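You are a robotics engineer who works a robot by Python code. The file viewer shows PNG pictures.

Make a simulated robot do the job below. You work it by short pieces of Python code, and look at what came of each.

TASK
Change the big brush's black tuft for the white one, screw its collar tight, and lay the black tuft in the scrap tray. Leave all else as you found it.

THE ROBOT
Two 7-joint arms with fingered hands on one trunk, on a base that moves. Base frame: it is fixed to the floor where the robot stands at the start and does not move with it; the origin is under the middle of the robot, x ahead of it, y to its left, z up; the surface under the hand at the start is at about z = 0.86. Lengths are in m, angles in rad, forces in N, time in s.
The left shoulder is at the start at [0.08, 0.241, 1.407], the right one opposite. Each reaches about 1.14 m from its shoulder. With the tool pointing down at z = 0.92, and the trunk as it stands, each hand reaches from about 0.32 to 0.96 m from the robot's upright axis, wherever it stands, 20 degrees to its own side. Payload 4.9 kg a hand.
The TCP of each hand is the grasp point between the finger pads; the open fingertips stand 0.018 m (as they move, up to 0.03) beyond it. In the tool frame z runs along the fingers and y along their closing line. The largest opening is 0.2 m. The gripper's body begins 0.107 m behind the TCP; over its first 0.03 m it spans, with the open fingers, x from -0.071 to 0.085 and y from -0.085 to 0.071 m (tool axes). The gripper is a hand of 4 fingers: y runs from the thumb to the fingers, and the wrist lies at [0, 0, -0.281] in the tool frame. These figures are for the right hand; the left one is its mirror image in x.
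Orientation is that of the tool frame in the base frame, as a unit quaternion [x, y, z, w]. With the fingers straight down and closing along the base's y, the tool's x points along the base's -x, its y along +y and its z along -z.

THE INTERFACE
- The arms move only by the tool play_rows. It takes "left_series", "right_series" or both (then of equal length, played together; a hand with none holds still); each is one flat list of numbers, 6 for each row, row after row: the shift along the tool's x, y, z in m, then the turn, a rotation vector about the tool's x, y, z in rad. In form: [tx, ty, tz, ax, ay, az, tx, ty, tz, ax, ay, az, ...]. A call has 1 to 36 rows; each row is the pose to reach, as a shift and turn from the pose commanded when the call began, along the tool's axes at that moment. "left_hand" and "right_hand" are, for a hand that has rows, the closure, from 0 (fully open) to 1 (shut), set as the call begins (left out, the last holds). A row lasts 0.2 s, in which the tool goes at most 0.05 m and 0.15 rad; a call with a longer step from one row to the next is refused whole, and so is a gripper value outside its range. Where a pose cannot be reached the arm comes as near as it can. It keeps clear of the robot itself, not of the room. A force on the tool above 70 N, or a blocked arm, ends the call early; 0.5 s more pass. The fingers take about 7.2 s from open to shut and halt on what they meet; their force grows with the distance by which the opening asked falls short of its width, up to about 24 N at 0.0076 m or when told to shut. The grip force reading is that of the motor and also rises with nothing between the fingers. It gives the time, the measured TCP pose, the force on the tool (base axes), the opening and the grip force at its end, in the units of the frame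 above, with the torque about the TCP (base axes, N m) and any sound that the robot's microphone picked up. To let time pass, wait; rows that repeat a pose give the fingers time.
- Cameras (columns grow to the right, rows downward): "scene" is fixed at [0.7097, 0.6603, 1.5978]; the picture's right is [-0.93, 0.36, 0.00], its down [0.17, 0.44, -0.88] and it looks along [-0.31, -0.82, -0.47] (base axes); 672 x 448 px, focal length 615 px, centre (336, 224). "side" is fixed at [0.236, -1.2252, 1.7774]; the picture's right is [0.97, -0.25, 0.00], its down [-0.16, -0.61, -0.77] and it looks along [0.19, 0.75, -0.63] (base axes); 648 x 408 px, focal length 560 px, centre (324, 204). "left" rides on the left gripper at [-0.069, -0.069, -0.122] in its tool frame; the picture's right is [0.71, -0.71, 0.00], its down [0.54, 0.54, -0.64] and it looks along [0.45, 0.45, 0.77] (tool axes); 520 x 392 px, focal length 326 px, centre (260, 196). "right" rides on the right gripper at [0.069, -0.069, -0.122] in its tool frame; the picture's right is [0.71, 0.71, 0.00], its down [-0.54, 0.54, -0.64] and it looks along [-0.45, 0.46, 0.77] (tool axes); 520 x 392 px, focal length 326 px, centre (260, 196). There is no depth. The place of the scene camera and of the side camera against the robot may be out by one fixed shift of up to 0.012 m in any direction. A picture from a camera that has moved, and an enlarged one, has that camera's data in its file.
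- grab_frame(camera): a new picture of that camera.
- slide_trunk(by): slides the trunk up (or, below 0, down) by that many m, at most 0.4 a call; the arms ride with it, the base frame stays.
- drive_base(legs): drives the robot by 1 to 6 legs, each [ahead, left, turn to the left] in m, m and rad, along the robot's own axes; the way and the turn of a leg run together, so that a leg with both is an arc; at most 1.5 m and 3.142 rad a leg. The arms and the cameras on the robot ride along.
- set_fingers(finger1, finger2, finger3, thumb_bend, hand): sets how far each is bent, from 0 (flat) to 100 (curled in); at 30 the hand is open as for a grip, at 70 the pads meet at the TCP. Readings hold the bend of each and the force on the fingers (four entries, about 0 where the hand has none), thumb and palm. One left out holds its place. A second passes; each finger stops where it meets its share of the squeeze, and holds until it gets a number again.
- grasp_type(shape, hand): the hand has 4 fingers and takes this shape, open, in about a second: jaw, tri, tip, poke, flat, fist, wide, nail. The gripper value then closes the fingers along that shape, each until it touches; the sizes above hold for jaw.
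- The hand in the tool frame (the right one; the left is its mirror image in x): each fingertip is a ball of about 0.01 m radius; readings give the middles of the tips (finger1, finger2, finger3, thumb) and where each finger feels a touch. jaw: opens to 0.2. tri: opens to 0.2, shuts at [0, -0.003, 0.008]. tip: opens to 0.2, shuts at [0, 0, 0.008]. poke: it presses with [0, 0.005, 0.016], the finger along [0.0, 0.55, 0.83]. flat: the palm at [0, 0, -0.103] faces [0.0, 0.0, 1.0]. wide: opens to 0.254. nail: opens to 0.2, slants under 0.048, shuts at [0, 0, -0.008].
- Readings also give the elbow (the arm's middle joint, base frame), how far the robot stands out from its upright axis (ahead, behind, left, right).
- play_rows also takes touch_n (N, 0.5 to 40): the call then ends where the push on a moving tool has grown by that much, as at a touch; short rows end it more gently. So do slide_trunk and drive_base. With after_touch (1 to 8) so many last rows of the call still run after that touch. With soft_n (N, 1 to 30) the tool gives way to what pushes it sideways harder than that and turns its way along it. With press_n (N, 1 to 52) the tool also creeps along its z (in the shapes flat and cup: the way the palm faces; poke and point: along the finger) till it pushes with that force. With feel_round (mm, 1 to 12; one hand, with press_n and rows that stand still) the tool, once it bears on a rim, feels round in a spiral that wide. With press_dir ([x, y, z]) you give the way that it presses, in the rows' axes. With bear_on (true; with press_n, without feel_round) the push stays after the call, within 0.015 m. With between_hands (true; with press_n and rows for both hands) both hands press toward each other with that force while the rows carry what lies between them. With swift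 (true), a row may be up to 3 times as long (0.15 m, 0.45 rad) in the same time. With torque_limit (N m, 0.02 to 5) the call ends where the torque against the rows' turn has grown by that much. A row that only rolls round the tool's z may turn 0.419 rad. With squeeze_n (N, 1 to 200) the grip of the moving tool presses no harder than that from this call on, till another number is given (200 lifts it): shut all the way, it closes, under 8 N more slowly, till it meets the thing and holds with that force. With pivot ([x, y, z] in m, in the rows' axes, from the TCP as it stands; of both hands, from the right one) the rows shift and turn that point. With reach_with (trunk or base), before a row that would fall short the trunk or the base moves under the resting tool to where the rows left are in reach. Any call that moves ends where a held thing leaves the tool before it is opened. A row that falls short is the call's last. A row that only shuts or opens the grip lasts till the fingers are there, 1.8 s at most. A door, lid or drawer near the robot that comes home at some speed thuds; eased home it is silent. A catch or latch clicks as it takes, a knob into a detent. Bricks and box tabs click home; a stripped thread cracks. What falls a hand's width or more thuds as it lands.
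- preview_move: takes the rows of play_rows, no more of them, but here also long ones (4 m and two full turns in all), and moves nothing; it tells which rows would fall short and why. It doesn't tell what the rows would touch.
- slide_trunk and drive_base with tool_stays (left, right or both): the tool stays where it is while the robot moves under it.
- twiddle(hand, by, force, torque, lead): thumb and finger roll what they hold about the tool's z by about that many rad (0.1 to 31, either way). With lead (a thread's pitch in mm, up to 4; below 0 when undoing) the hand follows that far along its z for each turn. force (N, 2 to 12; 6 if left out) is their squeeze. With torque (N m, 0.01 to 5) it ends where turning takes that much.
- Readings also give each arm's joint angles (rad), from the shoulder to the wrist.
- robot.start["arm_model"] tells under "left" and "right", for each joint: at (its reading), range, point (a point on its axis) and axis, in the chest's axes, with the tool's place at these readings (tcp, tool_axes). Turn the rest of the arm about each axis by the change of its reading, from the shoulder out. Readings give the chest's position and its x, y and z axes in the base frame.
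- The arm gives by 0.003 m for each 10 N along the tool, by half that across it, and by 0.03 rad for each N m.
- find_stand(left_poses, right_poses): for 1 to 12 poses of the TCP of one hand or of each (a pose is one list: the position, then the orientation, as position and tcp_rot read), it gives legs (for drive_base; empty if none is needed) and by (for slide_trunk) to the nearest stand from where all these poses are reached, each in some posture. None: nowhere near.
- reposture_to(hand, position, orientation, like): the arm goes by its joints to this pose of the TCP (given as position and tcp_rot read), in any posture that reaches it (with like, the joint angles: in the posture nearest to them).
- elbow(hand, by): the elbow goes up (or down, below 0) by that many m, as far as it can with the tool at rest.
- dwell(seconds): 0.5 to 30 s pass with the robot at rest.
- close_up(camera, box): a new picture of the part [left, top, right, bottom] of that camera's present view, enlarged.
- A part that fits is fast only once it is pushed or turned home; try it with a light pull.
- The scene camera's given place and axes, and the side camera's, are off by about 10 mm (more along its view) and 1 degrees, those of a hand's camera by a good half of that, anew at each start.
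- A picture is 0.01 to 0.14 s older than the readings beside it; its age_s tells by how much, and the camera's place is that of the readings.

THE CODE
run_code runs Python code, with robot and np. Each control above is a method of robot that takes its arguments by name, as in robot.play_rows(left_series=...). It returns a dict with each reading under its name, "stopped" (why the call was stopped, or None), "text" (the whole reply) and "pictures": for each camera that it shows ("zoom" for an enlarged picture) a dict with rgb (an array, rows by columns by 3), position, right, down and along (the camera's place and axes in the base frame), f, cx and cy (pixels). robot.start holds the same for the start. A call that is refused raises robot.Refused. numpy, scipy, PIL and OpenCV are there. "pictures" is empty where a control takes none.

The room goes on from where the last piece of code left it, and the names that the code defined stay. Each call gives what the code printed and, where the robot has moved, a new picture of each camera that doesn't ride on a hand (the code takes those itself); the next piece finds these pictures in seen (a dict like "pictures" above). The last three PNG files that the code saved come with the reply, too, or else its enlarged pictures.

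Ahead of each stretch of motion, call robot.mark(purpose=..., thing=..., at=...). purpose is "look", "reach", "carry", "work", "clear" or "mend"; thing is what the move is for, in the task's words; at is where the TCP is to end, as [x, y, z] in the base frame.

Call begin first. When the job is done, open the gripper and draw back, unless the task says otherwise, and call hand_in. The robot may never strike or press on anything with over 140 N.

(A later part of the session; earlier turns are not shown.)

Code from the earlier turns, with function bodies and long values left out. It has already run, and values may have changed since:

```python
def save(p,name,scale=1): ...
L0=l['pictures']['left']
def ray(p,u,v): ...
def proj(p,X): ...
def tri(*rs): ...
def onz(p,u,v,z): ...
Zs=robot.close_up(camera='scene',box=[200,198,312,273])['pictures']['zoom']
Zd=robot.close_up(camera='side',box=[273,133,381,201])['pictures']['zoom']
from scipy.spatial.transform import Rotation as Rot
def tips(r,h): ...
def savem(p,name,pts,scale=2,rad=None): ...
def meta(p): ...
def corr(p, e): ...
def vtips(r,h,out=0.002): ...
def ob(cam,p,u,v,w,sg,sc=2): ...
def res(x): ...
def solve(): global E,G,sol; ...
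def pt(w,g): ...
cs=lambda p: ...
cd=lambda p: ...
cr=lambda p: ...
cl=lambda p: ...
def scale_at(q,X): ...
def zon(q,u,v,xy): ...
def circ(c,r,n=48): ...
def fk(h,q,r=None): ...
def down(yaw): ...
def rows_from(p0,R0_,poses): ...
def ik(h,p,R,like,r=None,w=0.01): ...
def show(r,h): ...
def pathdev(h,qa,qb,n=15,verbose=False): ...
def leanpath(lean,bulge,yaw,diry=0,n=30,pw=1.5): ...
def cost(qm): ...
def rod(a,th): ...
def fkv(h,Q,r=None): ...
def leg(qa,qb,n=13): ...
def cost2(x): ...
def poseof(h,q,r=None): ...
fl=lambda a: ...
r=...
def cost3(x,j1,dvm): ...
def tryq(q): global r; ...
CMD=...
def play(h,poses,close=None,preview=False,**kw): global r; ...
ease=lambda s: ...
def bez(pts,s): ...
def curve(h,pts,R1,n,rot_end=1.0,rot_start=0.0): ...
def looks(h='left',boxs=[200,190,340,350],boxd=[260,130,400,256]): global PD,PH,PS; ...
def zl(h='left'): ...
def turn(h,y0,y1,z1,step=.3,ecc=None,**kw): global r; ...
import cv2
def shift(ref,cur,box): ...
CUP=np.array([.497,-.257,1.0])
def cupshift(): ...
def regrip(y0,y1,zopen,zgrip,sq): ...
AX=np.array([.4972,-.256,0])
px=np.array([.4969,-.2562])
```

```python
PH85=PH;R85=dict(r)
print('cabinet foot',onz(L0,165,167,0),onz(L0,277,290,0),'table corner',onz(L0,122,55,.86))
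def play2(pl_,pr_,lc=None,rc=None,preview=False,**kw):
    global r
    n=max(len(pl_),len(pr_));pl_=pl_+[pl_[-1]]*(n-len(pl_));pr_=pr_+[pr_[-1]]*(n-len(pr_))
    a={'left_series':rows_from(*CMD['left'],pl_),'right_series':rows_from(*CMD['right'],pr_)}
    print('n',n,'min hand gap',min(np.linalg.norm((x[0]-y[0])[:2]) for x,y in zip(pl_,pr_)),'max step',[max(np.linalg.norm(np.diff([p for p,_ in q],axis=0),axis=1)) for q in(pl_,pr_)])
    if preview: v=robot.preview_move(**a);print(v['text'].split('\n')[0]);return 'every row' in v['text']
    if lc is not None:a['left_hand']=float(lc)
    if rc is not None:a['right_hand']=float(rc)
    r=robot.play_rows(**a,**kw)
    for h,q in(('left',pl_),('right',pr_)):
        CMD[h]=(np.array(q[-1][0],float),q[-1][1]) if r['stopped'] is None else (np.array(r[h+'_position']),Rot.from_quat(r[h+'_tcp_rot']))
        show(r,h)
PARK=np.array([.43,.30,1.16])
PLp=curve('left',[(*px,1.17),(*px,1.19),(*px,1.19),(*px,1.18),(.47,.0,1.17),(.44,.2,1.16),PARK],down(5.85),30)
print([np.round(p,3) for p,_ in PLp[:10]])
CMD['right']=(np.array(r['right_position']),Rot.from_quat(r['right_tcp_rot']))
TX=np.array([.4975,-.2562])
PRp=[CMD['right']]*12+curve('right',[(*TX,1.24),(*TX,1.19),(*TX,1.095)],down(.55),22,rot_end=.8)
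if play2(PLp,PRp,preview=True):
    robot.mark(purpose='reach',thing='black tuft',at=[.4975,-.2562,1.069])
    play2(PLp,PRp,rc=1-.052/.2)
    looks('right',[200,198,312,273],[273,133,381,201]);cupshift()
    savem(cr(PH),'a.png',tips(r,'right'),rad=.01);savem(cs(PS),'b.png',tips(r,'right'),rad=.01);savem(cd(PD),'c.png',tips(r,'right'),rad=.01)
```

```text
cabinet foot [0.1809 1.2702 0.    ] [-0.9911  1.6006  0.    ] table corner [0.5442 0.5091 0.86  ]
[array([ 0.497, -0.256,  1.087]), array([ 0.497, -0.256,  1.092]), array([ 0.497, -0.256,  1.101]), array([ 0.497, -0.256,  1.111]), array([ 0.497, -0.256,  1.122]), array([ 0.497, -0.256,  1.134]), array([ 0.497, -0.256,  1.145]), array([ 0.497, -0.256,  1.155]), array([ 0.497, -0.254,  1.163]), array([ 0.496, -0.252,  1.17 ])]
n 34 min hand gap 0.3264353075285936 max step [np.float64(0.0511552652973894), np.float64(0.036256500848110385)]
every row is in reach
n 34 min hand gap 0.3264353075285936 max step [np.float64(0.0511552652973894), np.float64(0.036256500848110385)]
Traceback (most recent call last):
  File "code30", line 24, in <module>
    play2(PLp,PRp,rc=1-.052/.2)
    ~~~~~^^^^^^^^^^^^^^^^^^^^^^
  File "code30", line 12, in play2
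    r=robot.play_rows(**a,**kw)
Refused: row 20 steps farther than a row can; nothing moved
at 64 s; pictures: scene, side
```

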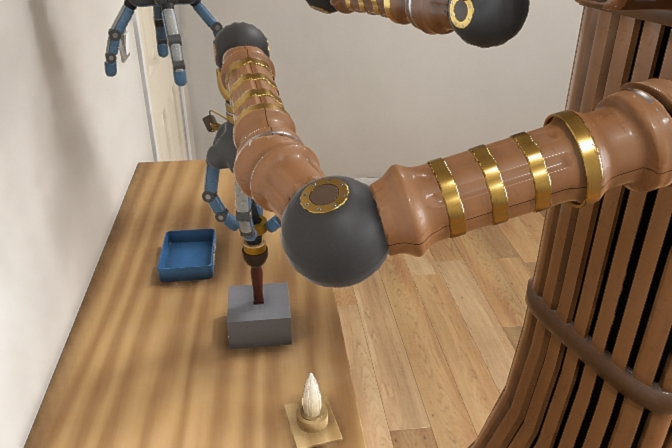

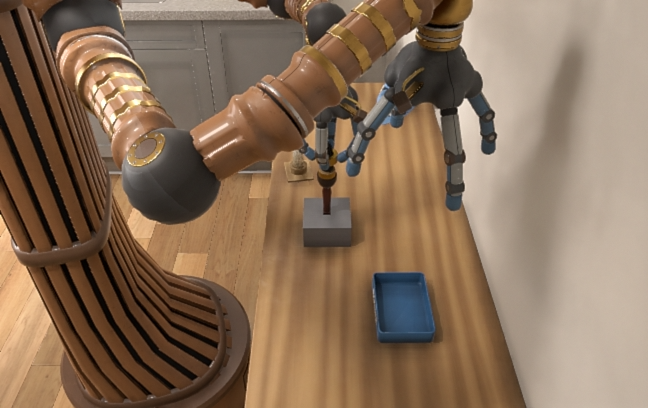

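```python
PLp=curve('left',[(*px,1.17),(*px,1.19),(*px,1.19),(*px,1.18),(.47,.0,1.17),(.44,.2,1.16),PARK],down(5.85),33)
PRp=[CMD['right']]*13+curve('right',[(*TX,1.24),(*TX,1.19),(*TX,1.15),(*TX,1.095)],down(.55),22,rot_end=.8)
if play2(PLp,PRp,preview=True):
    robot.mark(purpose='reach',thing='black tuft',at=[.4975,-.2562,1.069])
    play2(PLp,PRp,rc=1-.052/.2)
    looks('right',[200,198,312,273],[273,133,381,201]);cupshift()
    savem(cr(PH),'a.png',tips(r,'right'),rad=.01);savem(cs(PS),'b.png',tips(r,'right'),rad=.01);savem(cd(PD),'c.png',tips(r,'right'),rad=.01)
```

```text
n 35 min hand gap 0.29976035600076045 max step [np.float64(0.046553119497262735), np.float64(0.041680061674725176)]
every row is in reach
n 35 min hand gap 0.29976035600076045 max step [np.float64(0.046553119497262735), np.float64(0.041680061674725176)]
t 71.9 stopped None
 pos [0.4285, 0.2992, 1.1614] yaw/tilt [-0.4313  0.0059  0.0013] F [0.2, 0.5, -0.7] T [0.0, 0.02, 0.0] w 0.0419 gf 10.4
 ff [8.8, 10.0, 9.7, 0.0, 10.0, 0.0] tips [[-0.0314, 0.0005, 0.0061], [0.0, 0.0302, 0.0096], [0.0301, -0.0004, 0.0078], [-0.0002, -0.03, 0.0076]] q [1.312, 1.506, -1.428, 2.496, 1.649, -1.71, 2.323]
   left_touch : [[-0.0239, 0.0023, 0.0068], [0.0005, 0.0231, 0.0094], [0.0227, -0.0015, 0.0079], [-0.0017, -0.0229, 0.0085]]
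   left joints allow a turn about the tool's z of : [5.236, -0.698]
   right joints allow a turn about the tool's z of : [3.84, -2.094]
t 71.9 stopped None
 pos [0.4971, -0.2538, 1.0942] yaw/tilt [ 0.5486 -0.0025 -0.0014] F [0.8, 1.1, -0.3] T [-0.02, 0.01, -0.02] w 0.0513 gf 0.2
 ff [0.0, 0.0, 0.0, 0.0, 0.0, 0.0] tips [[0.0356, 0.0001, 0.0082], [0.0001, 0.0353, 0.008], [-0.0361, 0.0, 0.0082], [0.0002, -0.036, 0.0078]] q [1.124, 1.587, -1.66, 2.342, 1.511, -1.496, -0.902]
   left_touch : [[-0.0239, 0.0023, 0.0068], [0.0005, 0.0231, 0.0094], [0.0227, -0.0015, 0.0079], [-0.0017, -0.0229, 0.0085]]
   left joints allow a turn about the tool's z of : [5.236, -0.698]
   right joints allow a turn about the tool's z of : [3.84, -2.094]
cup moved mm [ 0.0028 -0.0821 -0.0152] 0.99 1.0
a.png 0 638 253 43
a.png 1 617 413 35
a.png 2 438 414 35
a.png 3 420 252 43
b.png 0 814 188 70
b.png 1 828 356 73
b.png 2 457 383 73
b.png 3 458 206 70
c.png 0 504 315 57
c.png 1 501 156 55
c.png 2 779 150 55
c.png 3 791 309 57
at 72 s; pictures: scene, side, a.png, b.png, c.png
```

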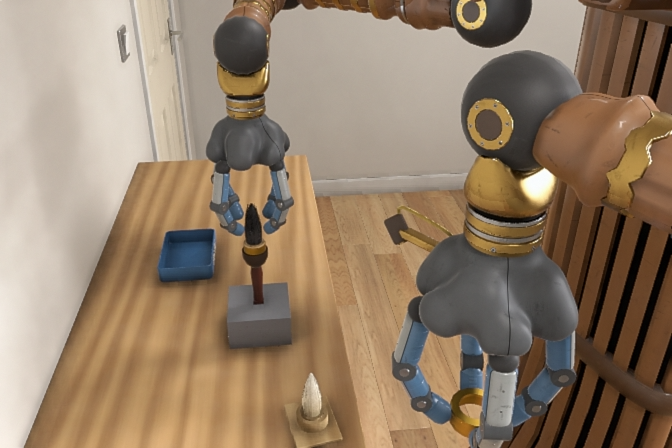

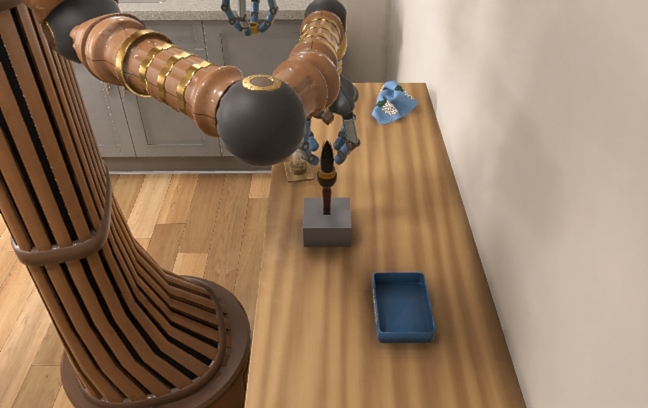

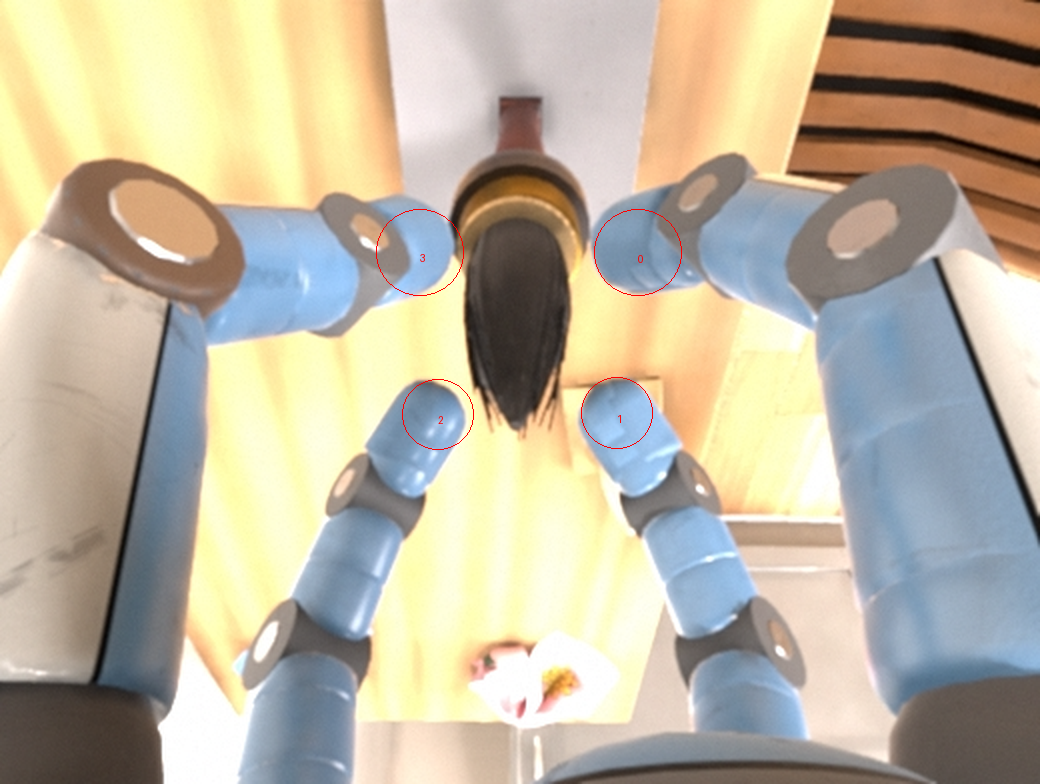

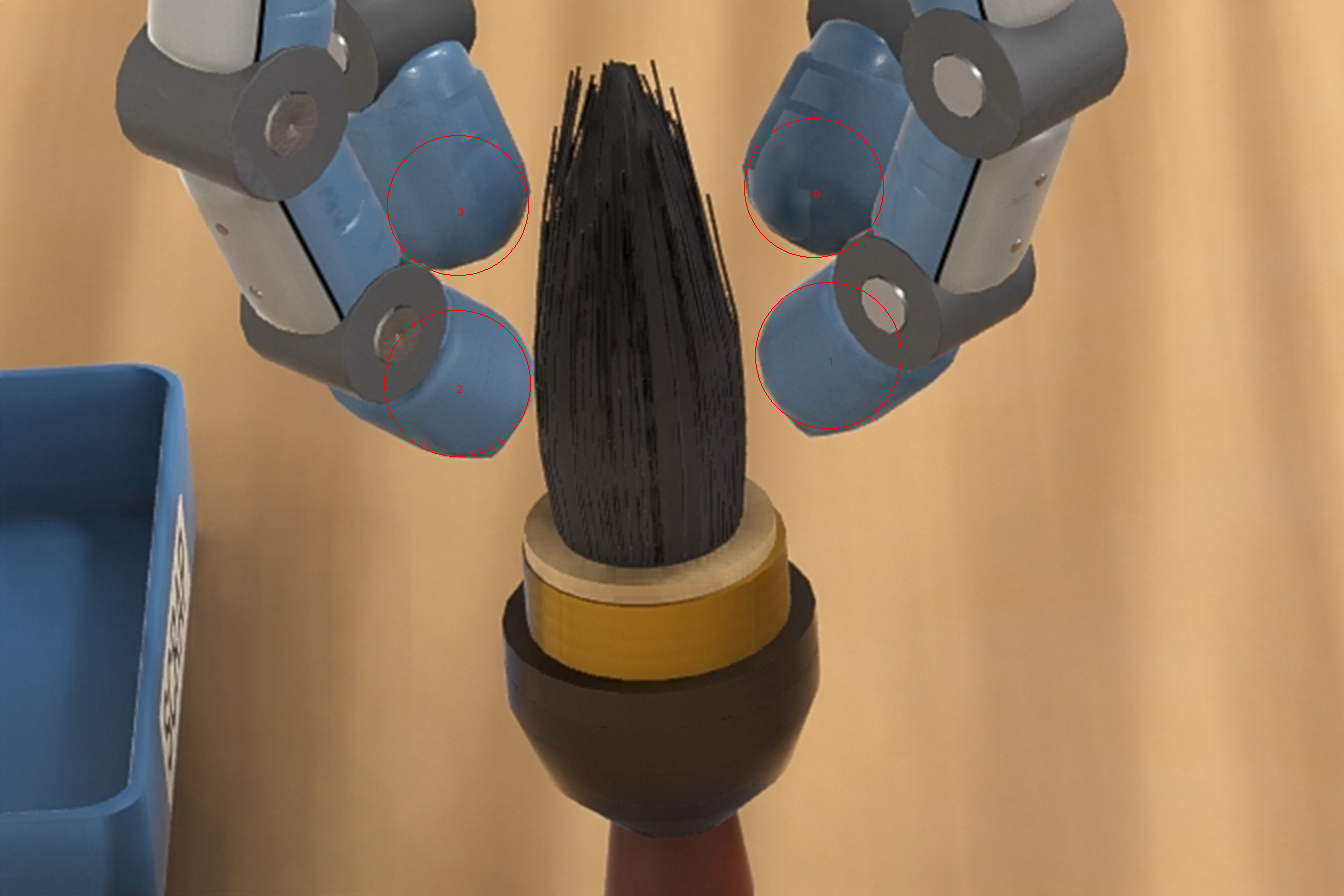

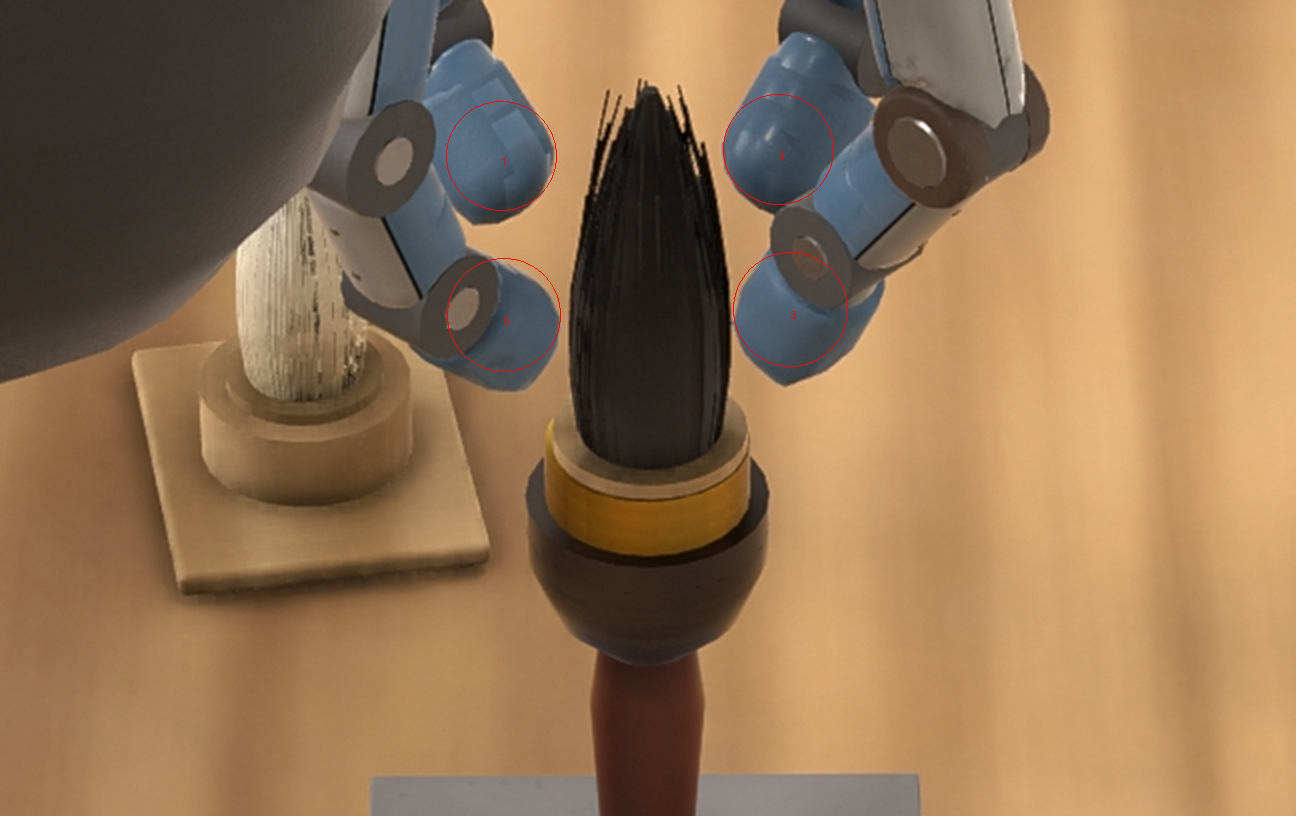

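```python
PSb,PDb=PS,PD
CMD['right']=(np.array([.4972,-.2542,1.0946]),down(.55))
gb=np.array([.4978,-.2561,1.0695])
robot.mark(purpose='reach',thing='black tuft',at=fl(gb))
play('right',curve('right',[gb],down(.55),4),close=1-.040/.2)
play('right',[(gb,down(.55))]*2,close=1,squeeze_n=6)
looks('right',[200,198,312,273],[273,133,381,201]);cupshift();GB=dict(r);PHgb=PH
print(tips(r,'right').mean(0))
```

```text
t 73.0 stopped None
 pos [0.4972, -0.2579, 1.0694] yaw/tilt [ 0.5486 -0.0025 -0.0014] F [-0.8, 0.4, 0.5] T [0.01, 0.01, -0.01] w 0.0394 gf 0.1
 ff [0.1, 0.0, 0.1, 0.1, 0.0, 0.0] tips [[0.0295, -0.0003, 0.0082], [0.0002, 0.0291, 0.0085], [-0.0286, 0.0007, 0.0085], [0.0004, -0.0299, 0.0081]] q [1.126, 1.555, -1.71, 2.334, 1.456, -1.48, -0.908]
   left_touch : [[-0.0244, 0.0019, 0.0061], [0.0008, 0.0233, 0.009], [0.0228, -0.0003, 0.0079], [-0.0008, -0.0238, 0.008]]
   right joints allow a turn about the tool's z of : [4.014, -2.094]
t 74.2 stopped None
 pos [0.4973, -0.2579, 1.0696] yaw/tilt [ 0.5486 -0.0025 -0.0014] F [0.4, -0.1, -0.2] T [0.0, 0.03, 0.01] w 0.0252 gf 5.6
 ff [5.8, 5.7, 5.8, 0.1, 5.4, 0.0] tips [[0.0216, 0.0006, 0.0084], [-0.0008, 0.0223, 0.0084], [-0.0218, -0.0003, 0.0085], [0.0005, -0.0224, 0.0077]] q [1.126, 1.555, -1.71, 2.334, 1.456, -1.48, -0.908]
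   left_mean force : [0.11, -0.32, -1.0]
   left_touch : [[-0.0237, 0.0009, 0.0077], [0.0011, 0.0231, 0.0085], [0.0231, -0.0011, 0.0082], [-0.0008, -0.0242, 0.0084]]
   right_mean force : [0.11, 0.2, 0.48]
   right_touch : [[0.0138, 0.0002, 0.008], [-0.0007, 0.014, 0.0092], [-0.0134, -0.0001, 0.0093], [-0.0003, -0.0139, 0.0077]]
   right joints allow a turn about the tool's z of : [4.014, -2.094]
cup moved mm [ 0.0028 -0.0821 -0.0152] 0.99 1.0
[ 0.4974 -0.2578  1.0614]
at 74 s; pictures: scene, side, a.png, b.png, c.png
```

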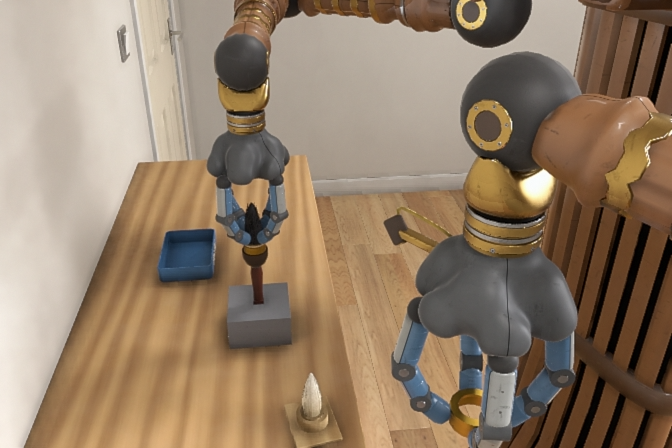

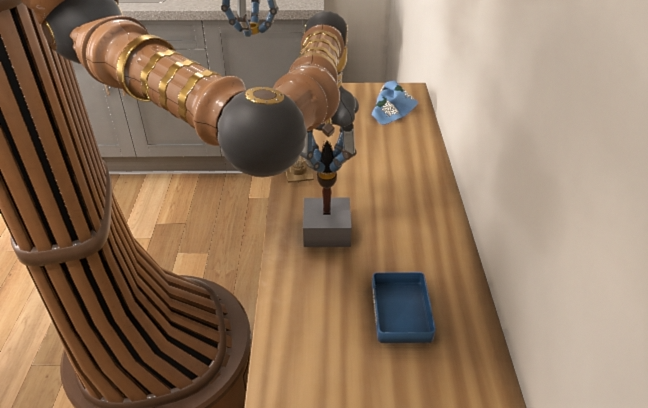

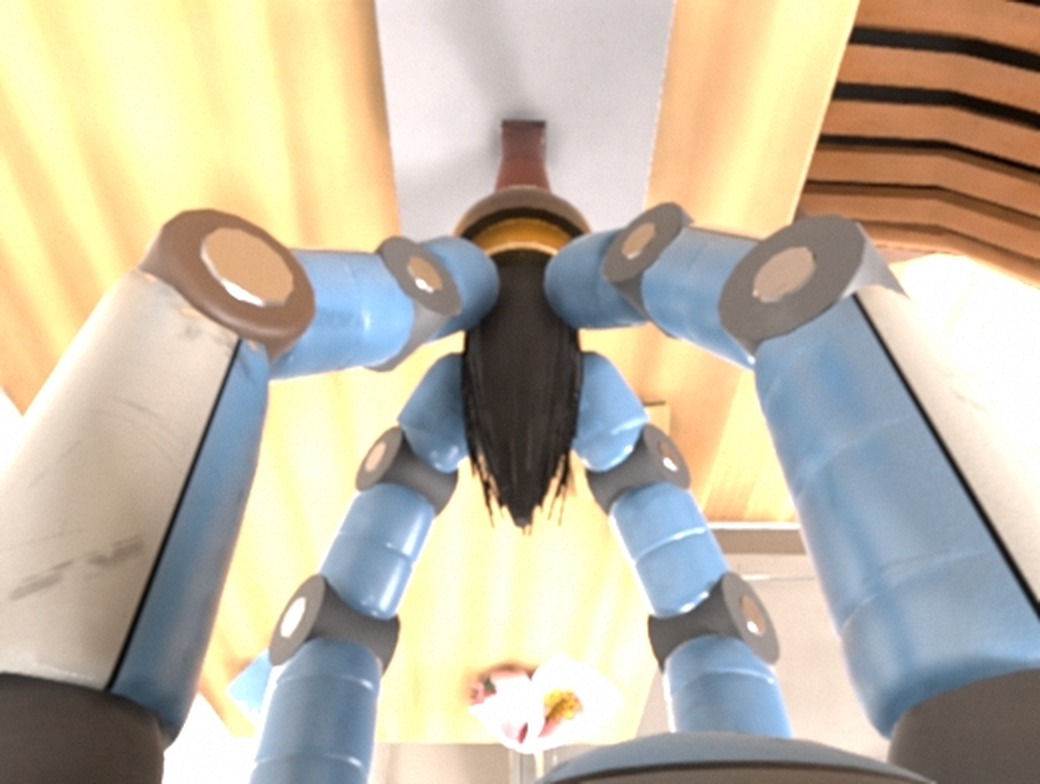

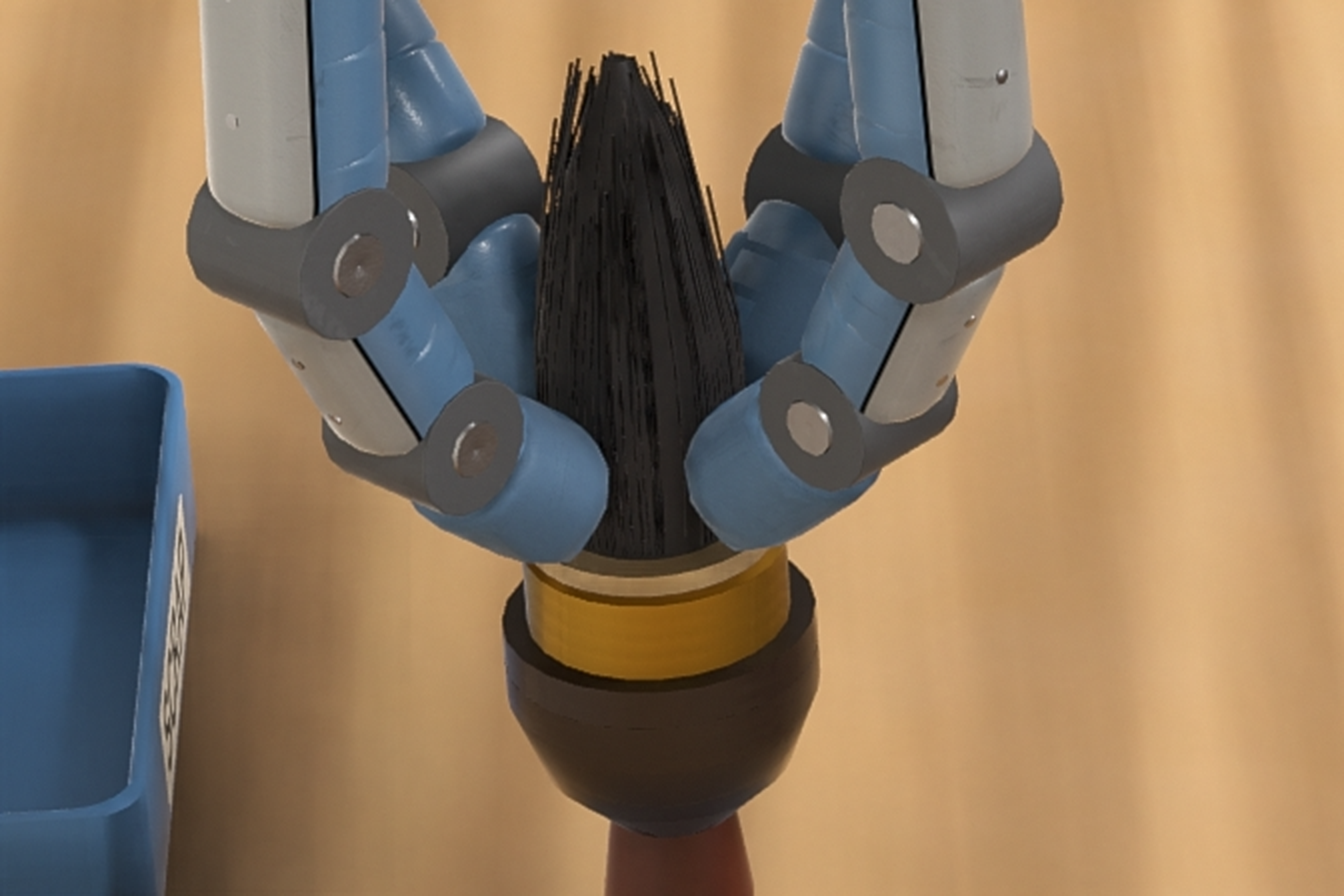

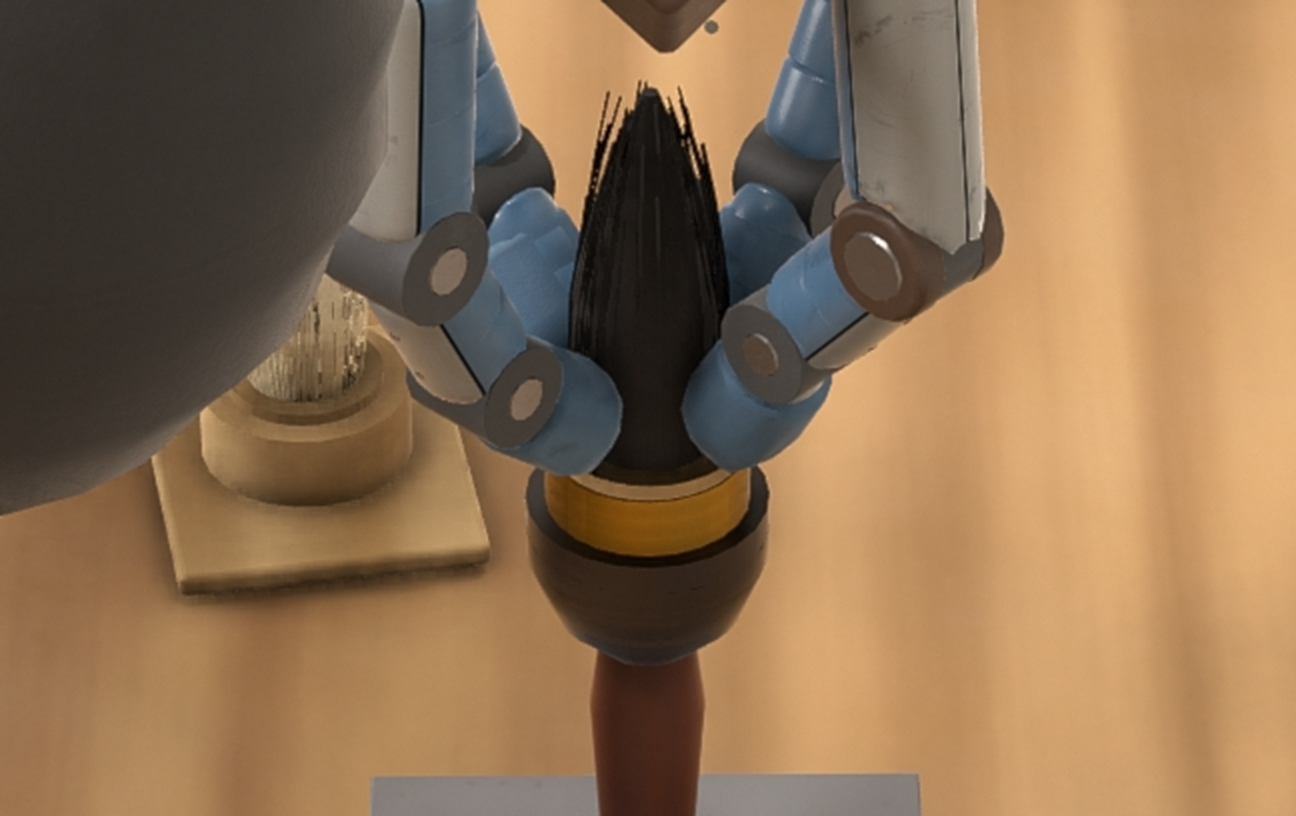

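```python
CMD['right']=(np.array([.4974,-.2575,1.0696]),down(.55))
robot.mark(purpose='carry',thing='black tuft',at=[.58,-.535,.91])
play('right',curve('right',[(.4974,-.2565,1.08),(.4974,-.2565,1.115)],down(.55),8))
looks('right',[200,192,312,267],[273,127,381,195])
print(zon(cs(PS),330,240,(.4974,-.2565)))
```

```text
t 76.2 stopped None
 pos [0.497, -0.257, 1.1151] yaw/tilt [ 0.5486 -0.0025 -0.0014] F [-0.3, 0.8, -0.5] T [0.01, -0.04, 0.01] w 0.0252 gf 6.3
 ff [5.8, 5.7, 5.9, 0.1, 5.4, 0.0] tips [[0.0216, 0.0006, 0.0084], [-0.0008, 0.0223, 0.0084], [-0.0218, -0.0003, 0.0085], [0.0005, -0.0224, 0.0077]] q [1.129, 1.611, -1.614, 2.344, 1.56, -1.51, -0.908]
   left_touch : [[-0.0238, 0.0007, 0.0082], [0.0005, 0.0232, 0.0088], [0.0231, -0.0023, 0.0079], [-0.0012, -0.0233, 0.0081]]
   right_touch : [[0.0147, 0.0003, 0.0081], [-0.0001, 0.0145, 0.0082], [-0.0135, -0.0001, 0.0085], [-0.0002, -0.0148, 0.0082]]
   right joints allow a turn about the tool's z of : [3.84, -2.094]
[ 0.4952 -0.256   1.0642]
at 76 s; pictures: scene, side, a.png, b.png, c.png
```

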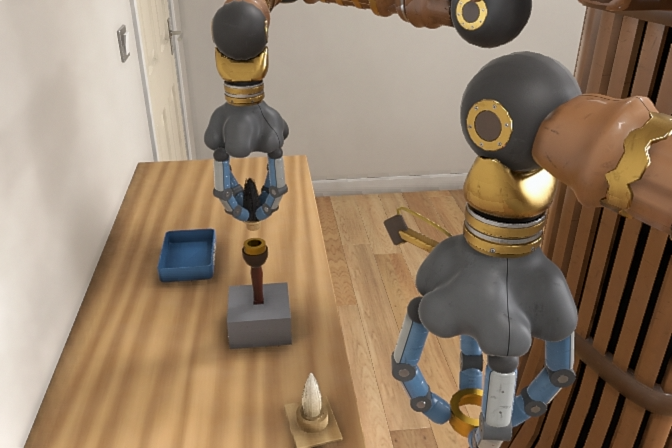

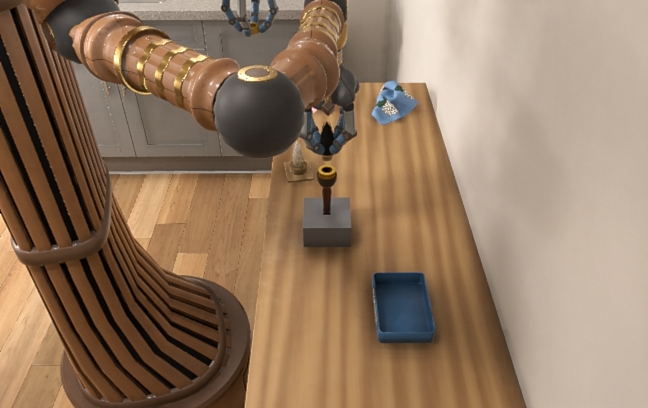

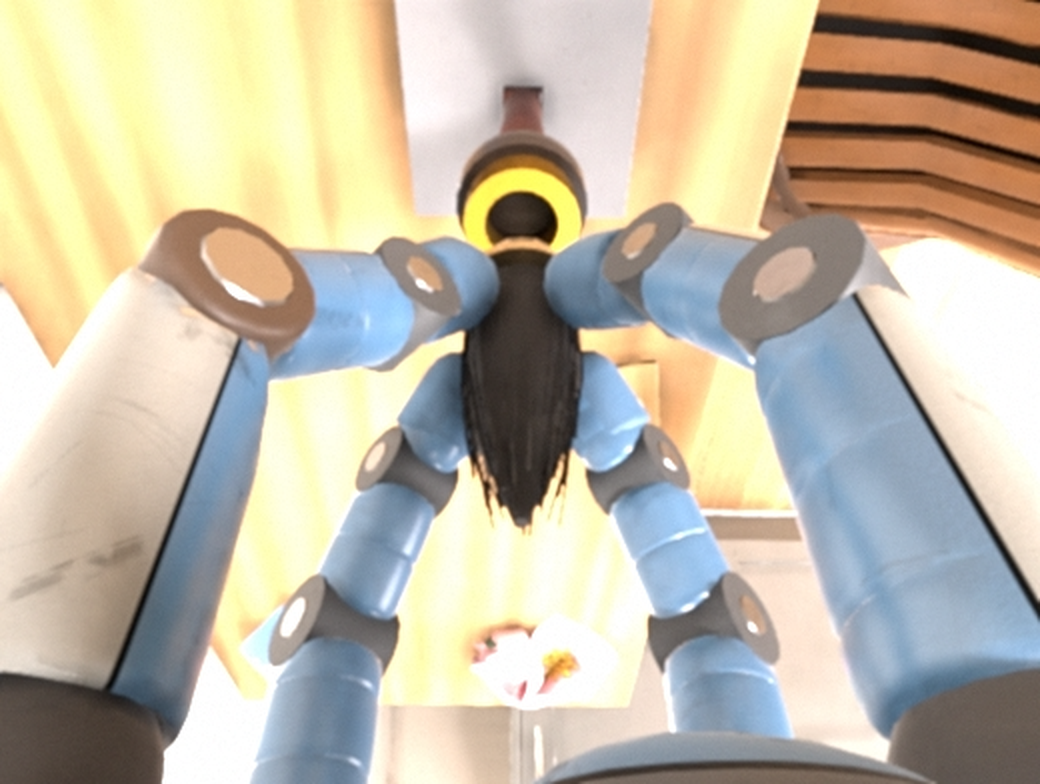

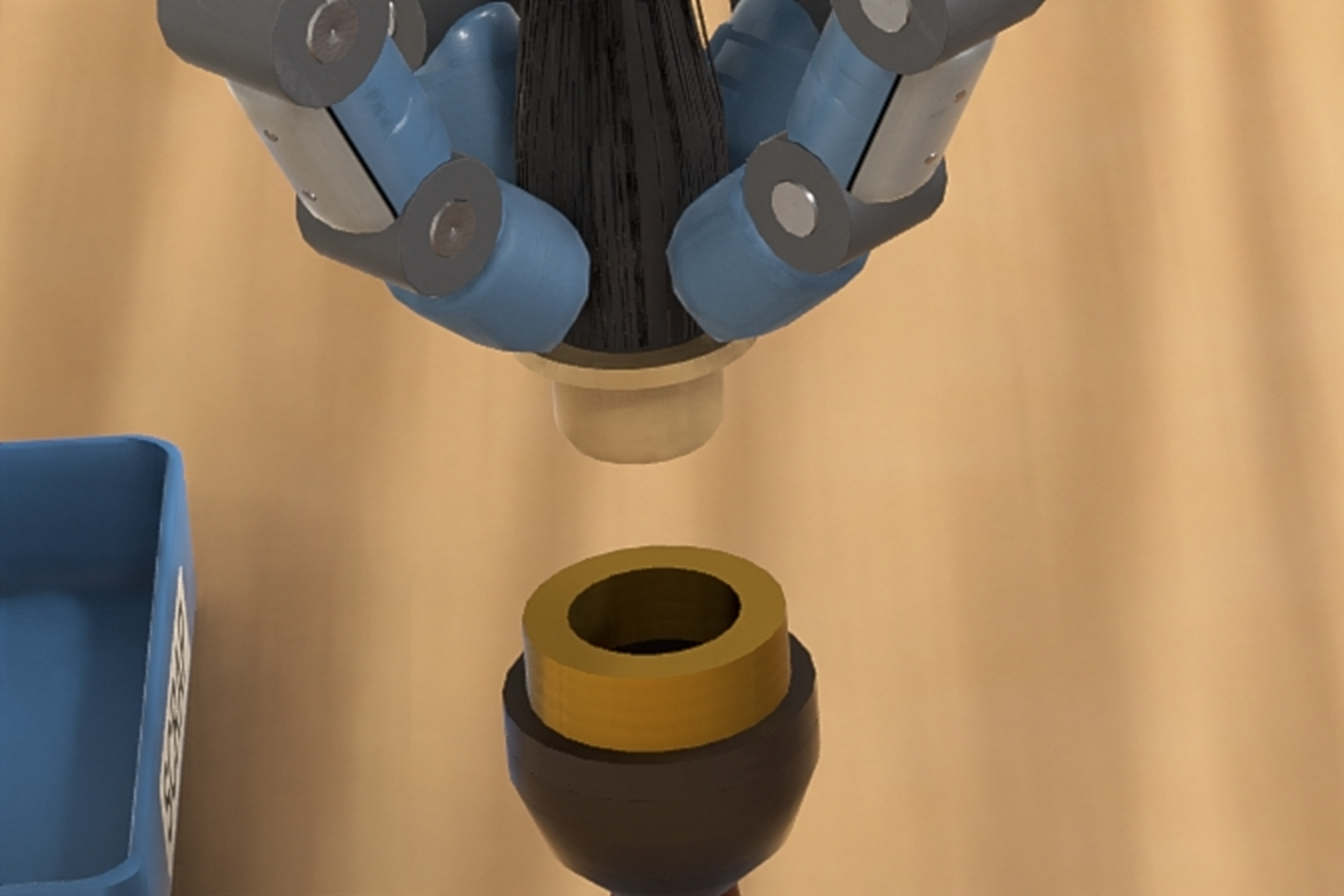

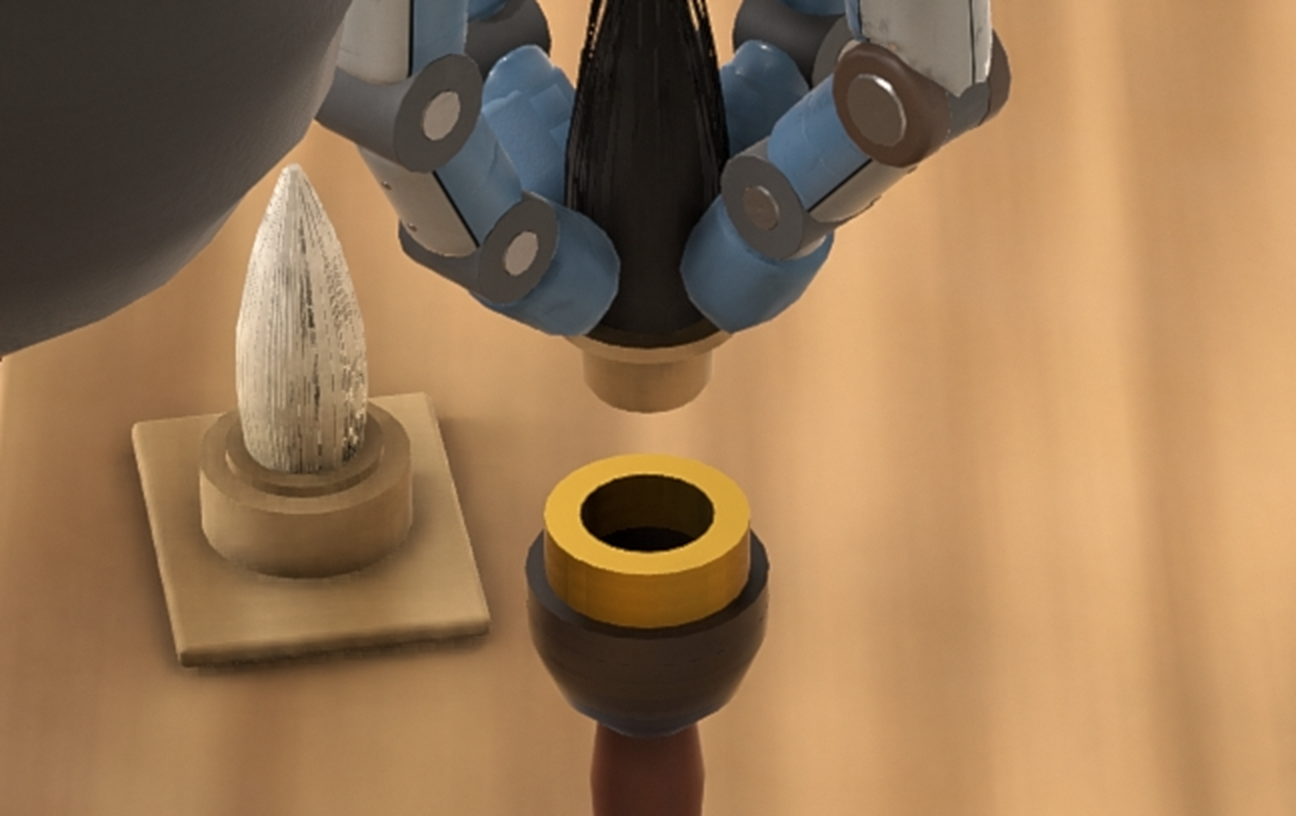

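```python
PSo,PDo,PHo,RO=PS,PD,PH,dict(r)
HOLE,e_=tri(ray(cs(PS),654.5/2,611/2),ray(cd(PD),647.5/2,513/2));print('hole',HOLE,e_)
TC=np.array([.5795,-.5362,0]);U=np.array([.2545,.967,0]);V=np.array([.967,-.2545,0])
th=np.radians(35);Rt=Rot.from_rotvec(V*th)*down(.528);print(Rt.apply([0,0,1]))
pt0=TC+.030*U+[0,0,.9043]
pre=pt0+[0,0,.03]
poses=curve('right',[(.52,-.33,1.135),(pre[0],pre[1],1.10),pre],Rt,17,rot_start=.15,rot_end=.95)
if play('right',poses+[(pt0,Rt)],preview=True):
    robot.mark(purpose='carry',thing='black tuft',at=fl(pt0))
    play('right',poses)
    looks('right',[130,200,250,290],[340,255,470,350])
```

```text
hole [ 0.4971 -0.2575  1.0421] [2.4794352985651503e-07, 2.479435297121535e-07]
[ 0.146   0.5547 -0.8192]
every row is in reach
t 80.6 stopped None
 pos [0.5885, -0.5064, 0.9347] yaw/tilt [ 0.5727 -0.1461  0.5913] F [0.3, -0.6, 0.2] T [-0.02, -0.01, -0.02] w 0.0252 gf 5.4
 ff [5.7, 5.7, 5.9, 0.1, 5.4, 0.0] tips [[0.0216, 0.0006, 0.0084], [-0.0008, 0.0223, 0.0084], [-0.0218, -0.0003, 0.0085], [0.0005, -0.0224, 0.0077]] q [1.545, 1.15, -1.663, 1.562, 1.742, -1.318, -2.15]
   left_touch : [[-0.0237, 0.001, 0.0084], [0.0013, 0.0232, 0.0084], [0.022, -0.0017, 0.0082], [-0.0007, -0.0238, 0.0083]]
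   right_touch : [[0.014, -0.0003, 0.0074], [-0.0002, 0.0139, 0.009], [-0.0139, 0.0004, 0.0078], [0.0003, -0.014, 0.0082]]
   right joints allow a turn about the tool's z of : [5.76, -0.873]
at 81 s; pictures: scene, side, a.png, b.png, c.png
```

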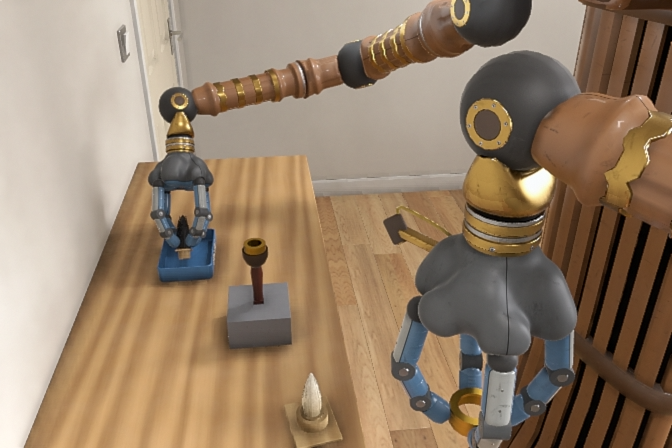

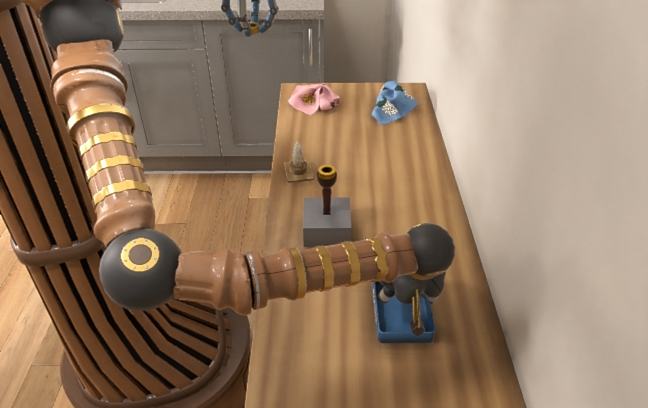

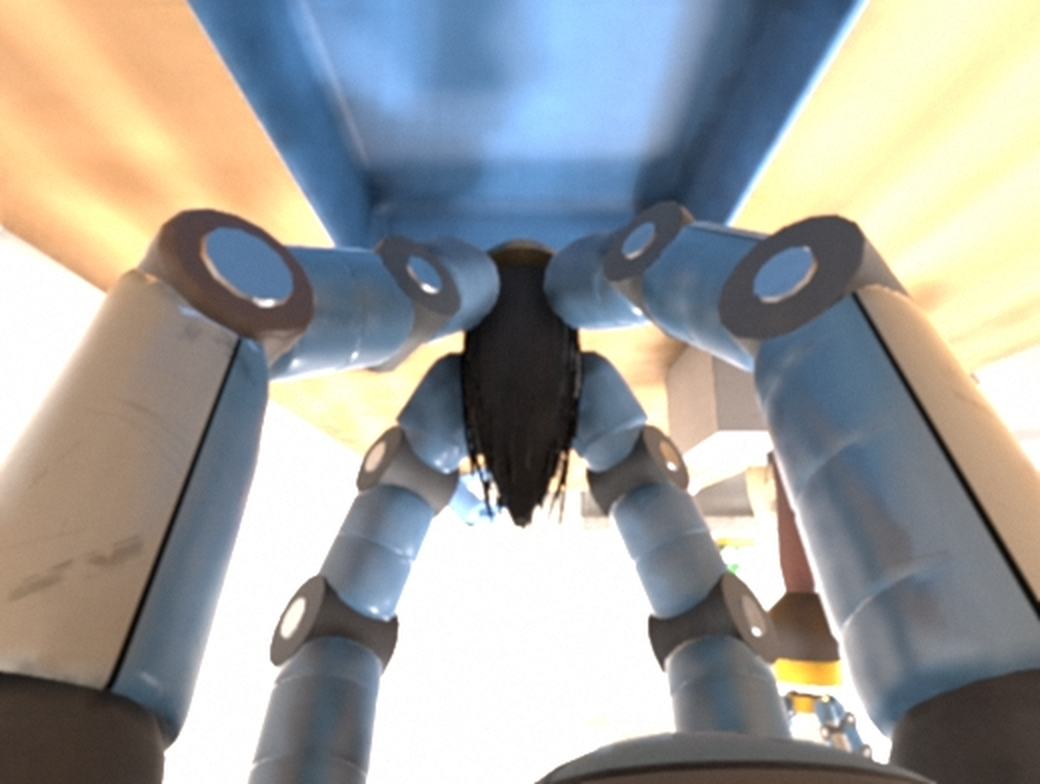

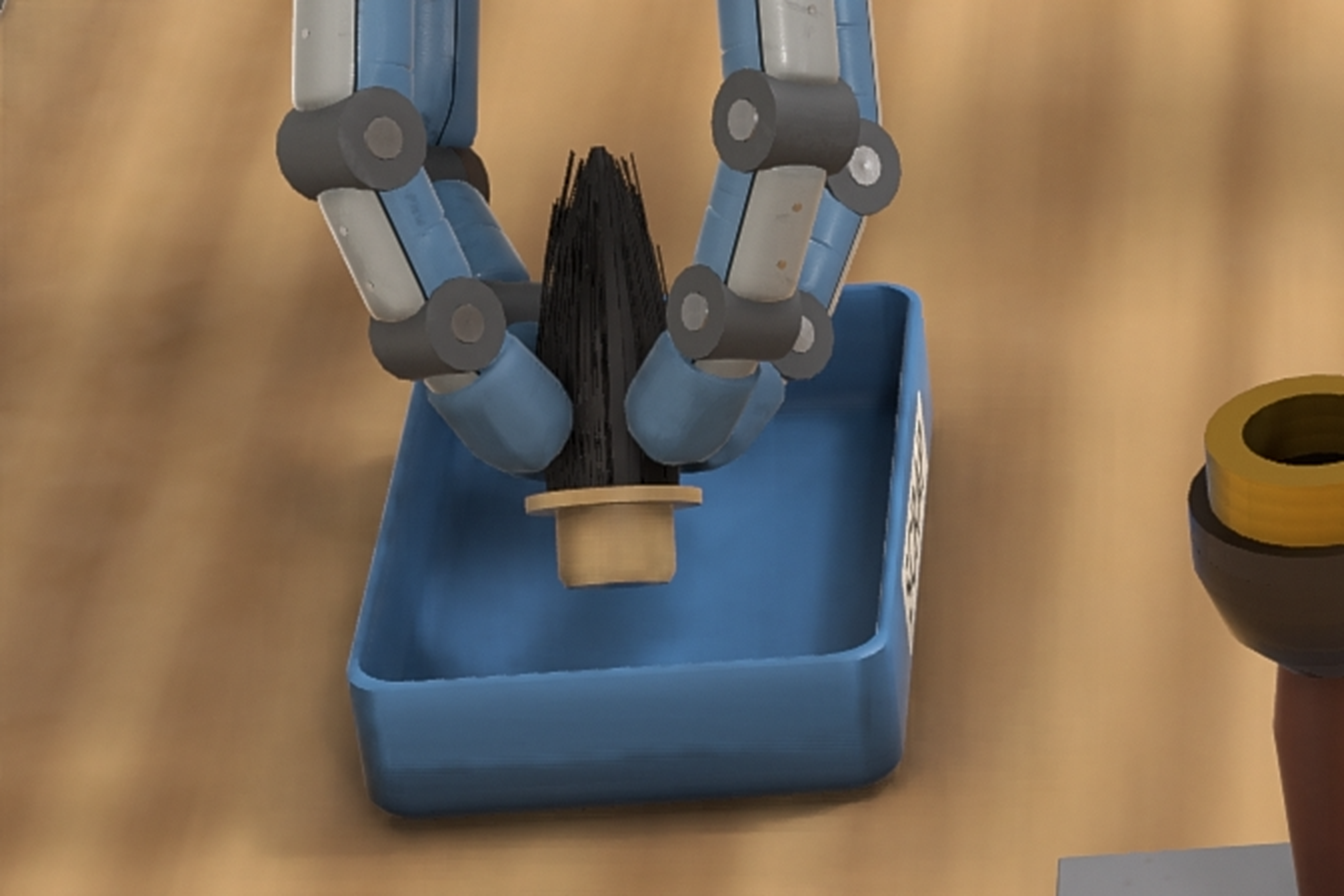

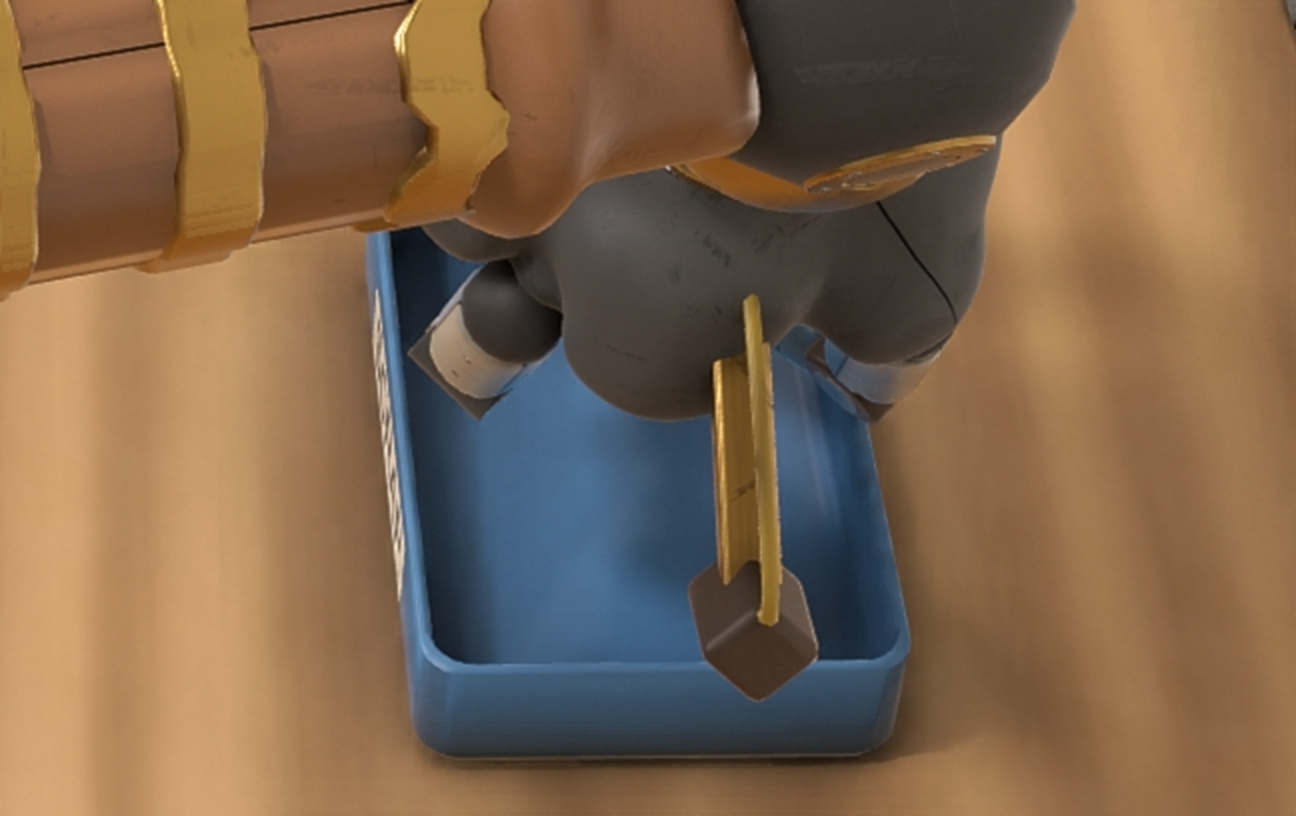

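```python
p=pt0-.001*V-.002*U
robot.mark(purpose='carry',thing='black tuft',at=fl(p))
play('right',[(p+[0,0,dz],Rt) for dz in (.026,.021,.016,.011,.007,.004,.002,0,-.0015,-.003)],touch_n=1.8)
looks('right',[130,200,250,290],[340,255,470,350])
```

```text
t 83.1 stopped stopped in row 10 (right hand): the force on the tool changed by as much as was asked; the commanded pose now lies on the row's line, as far along as the tool got
 pos [0.5872, -0.509, 0.9043] yaw/tilt [ 0.5751 -0.1473  0.5919] F [0.1, -0.1, 0.0] T [0.04, 0.01, -0.04] w 0.0253 gf 6.3
 ff [5.3, 6.8, 6.0, 0.0, 5.9, 0.0] tips [[0.0216, 0.0006, 0.0084], [-0.0008, 0.0223, 0.0084], [-0.0218, -0.0003, 0.0085], [0.0005, -0.0224, 0.0077]] q [1.541, 1.112, -1.677, 1.52, 1.716, -1.306, -2.189]
   left_touch : [[-0.024, 0.0006, 0.0074], [0.0008, 0.0236, 0.0095], [0.0229, -0.0017, 0.0078], [-0.001, -0.0243, 0.0078]]
   right_touch : [[0.0141, 0.0002, 0.0084], [0.0, 0.0131, 0.0101], [-0.0137, 0.0001, 0.0081], [0.0001, -0.014, 0.0083]]
   right joints allow a turn about the tool's z of : [5.76, -0.698]
   stopped in row 10 (right hand) : the force on the tool changed by as much as was asked; the commanded pose now lies on the row's line, as far along as the tool got
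at 83 s; pictures: scene, side, a.png, b.png, c.png
```

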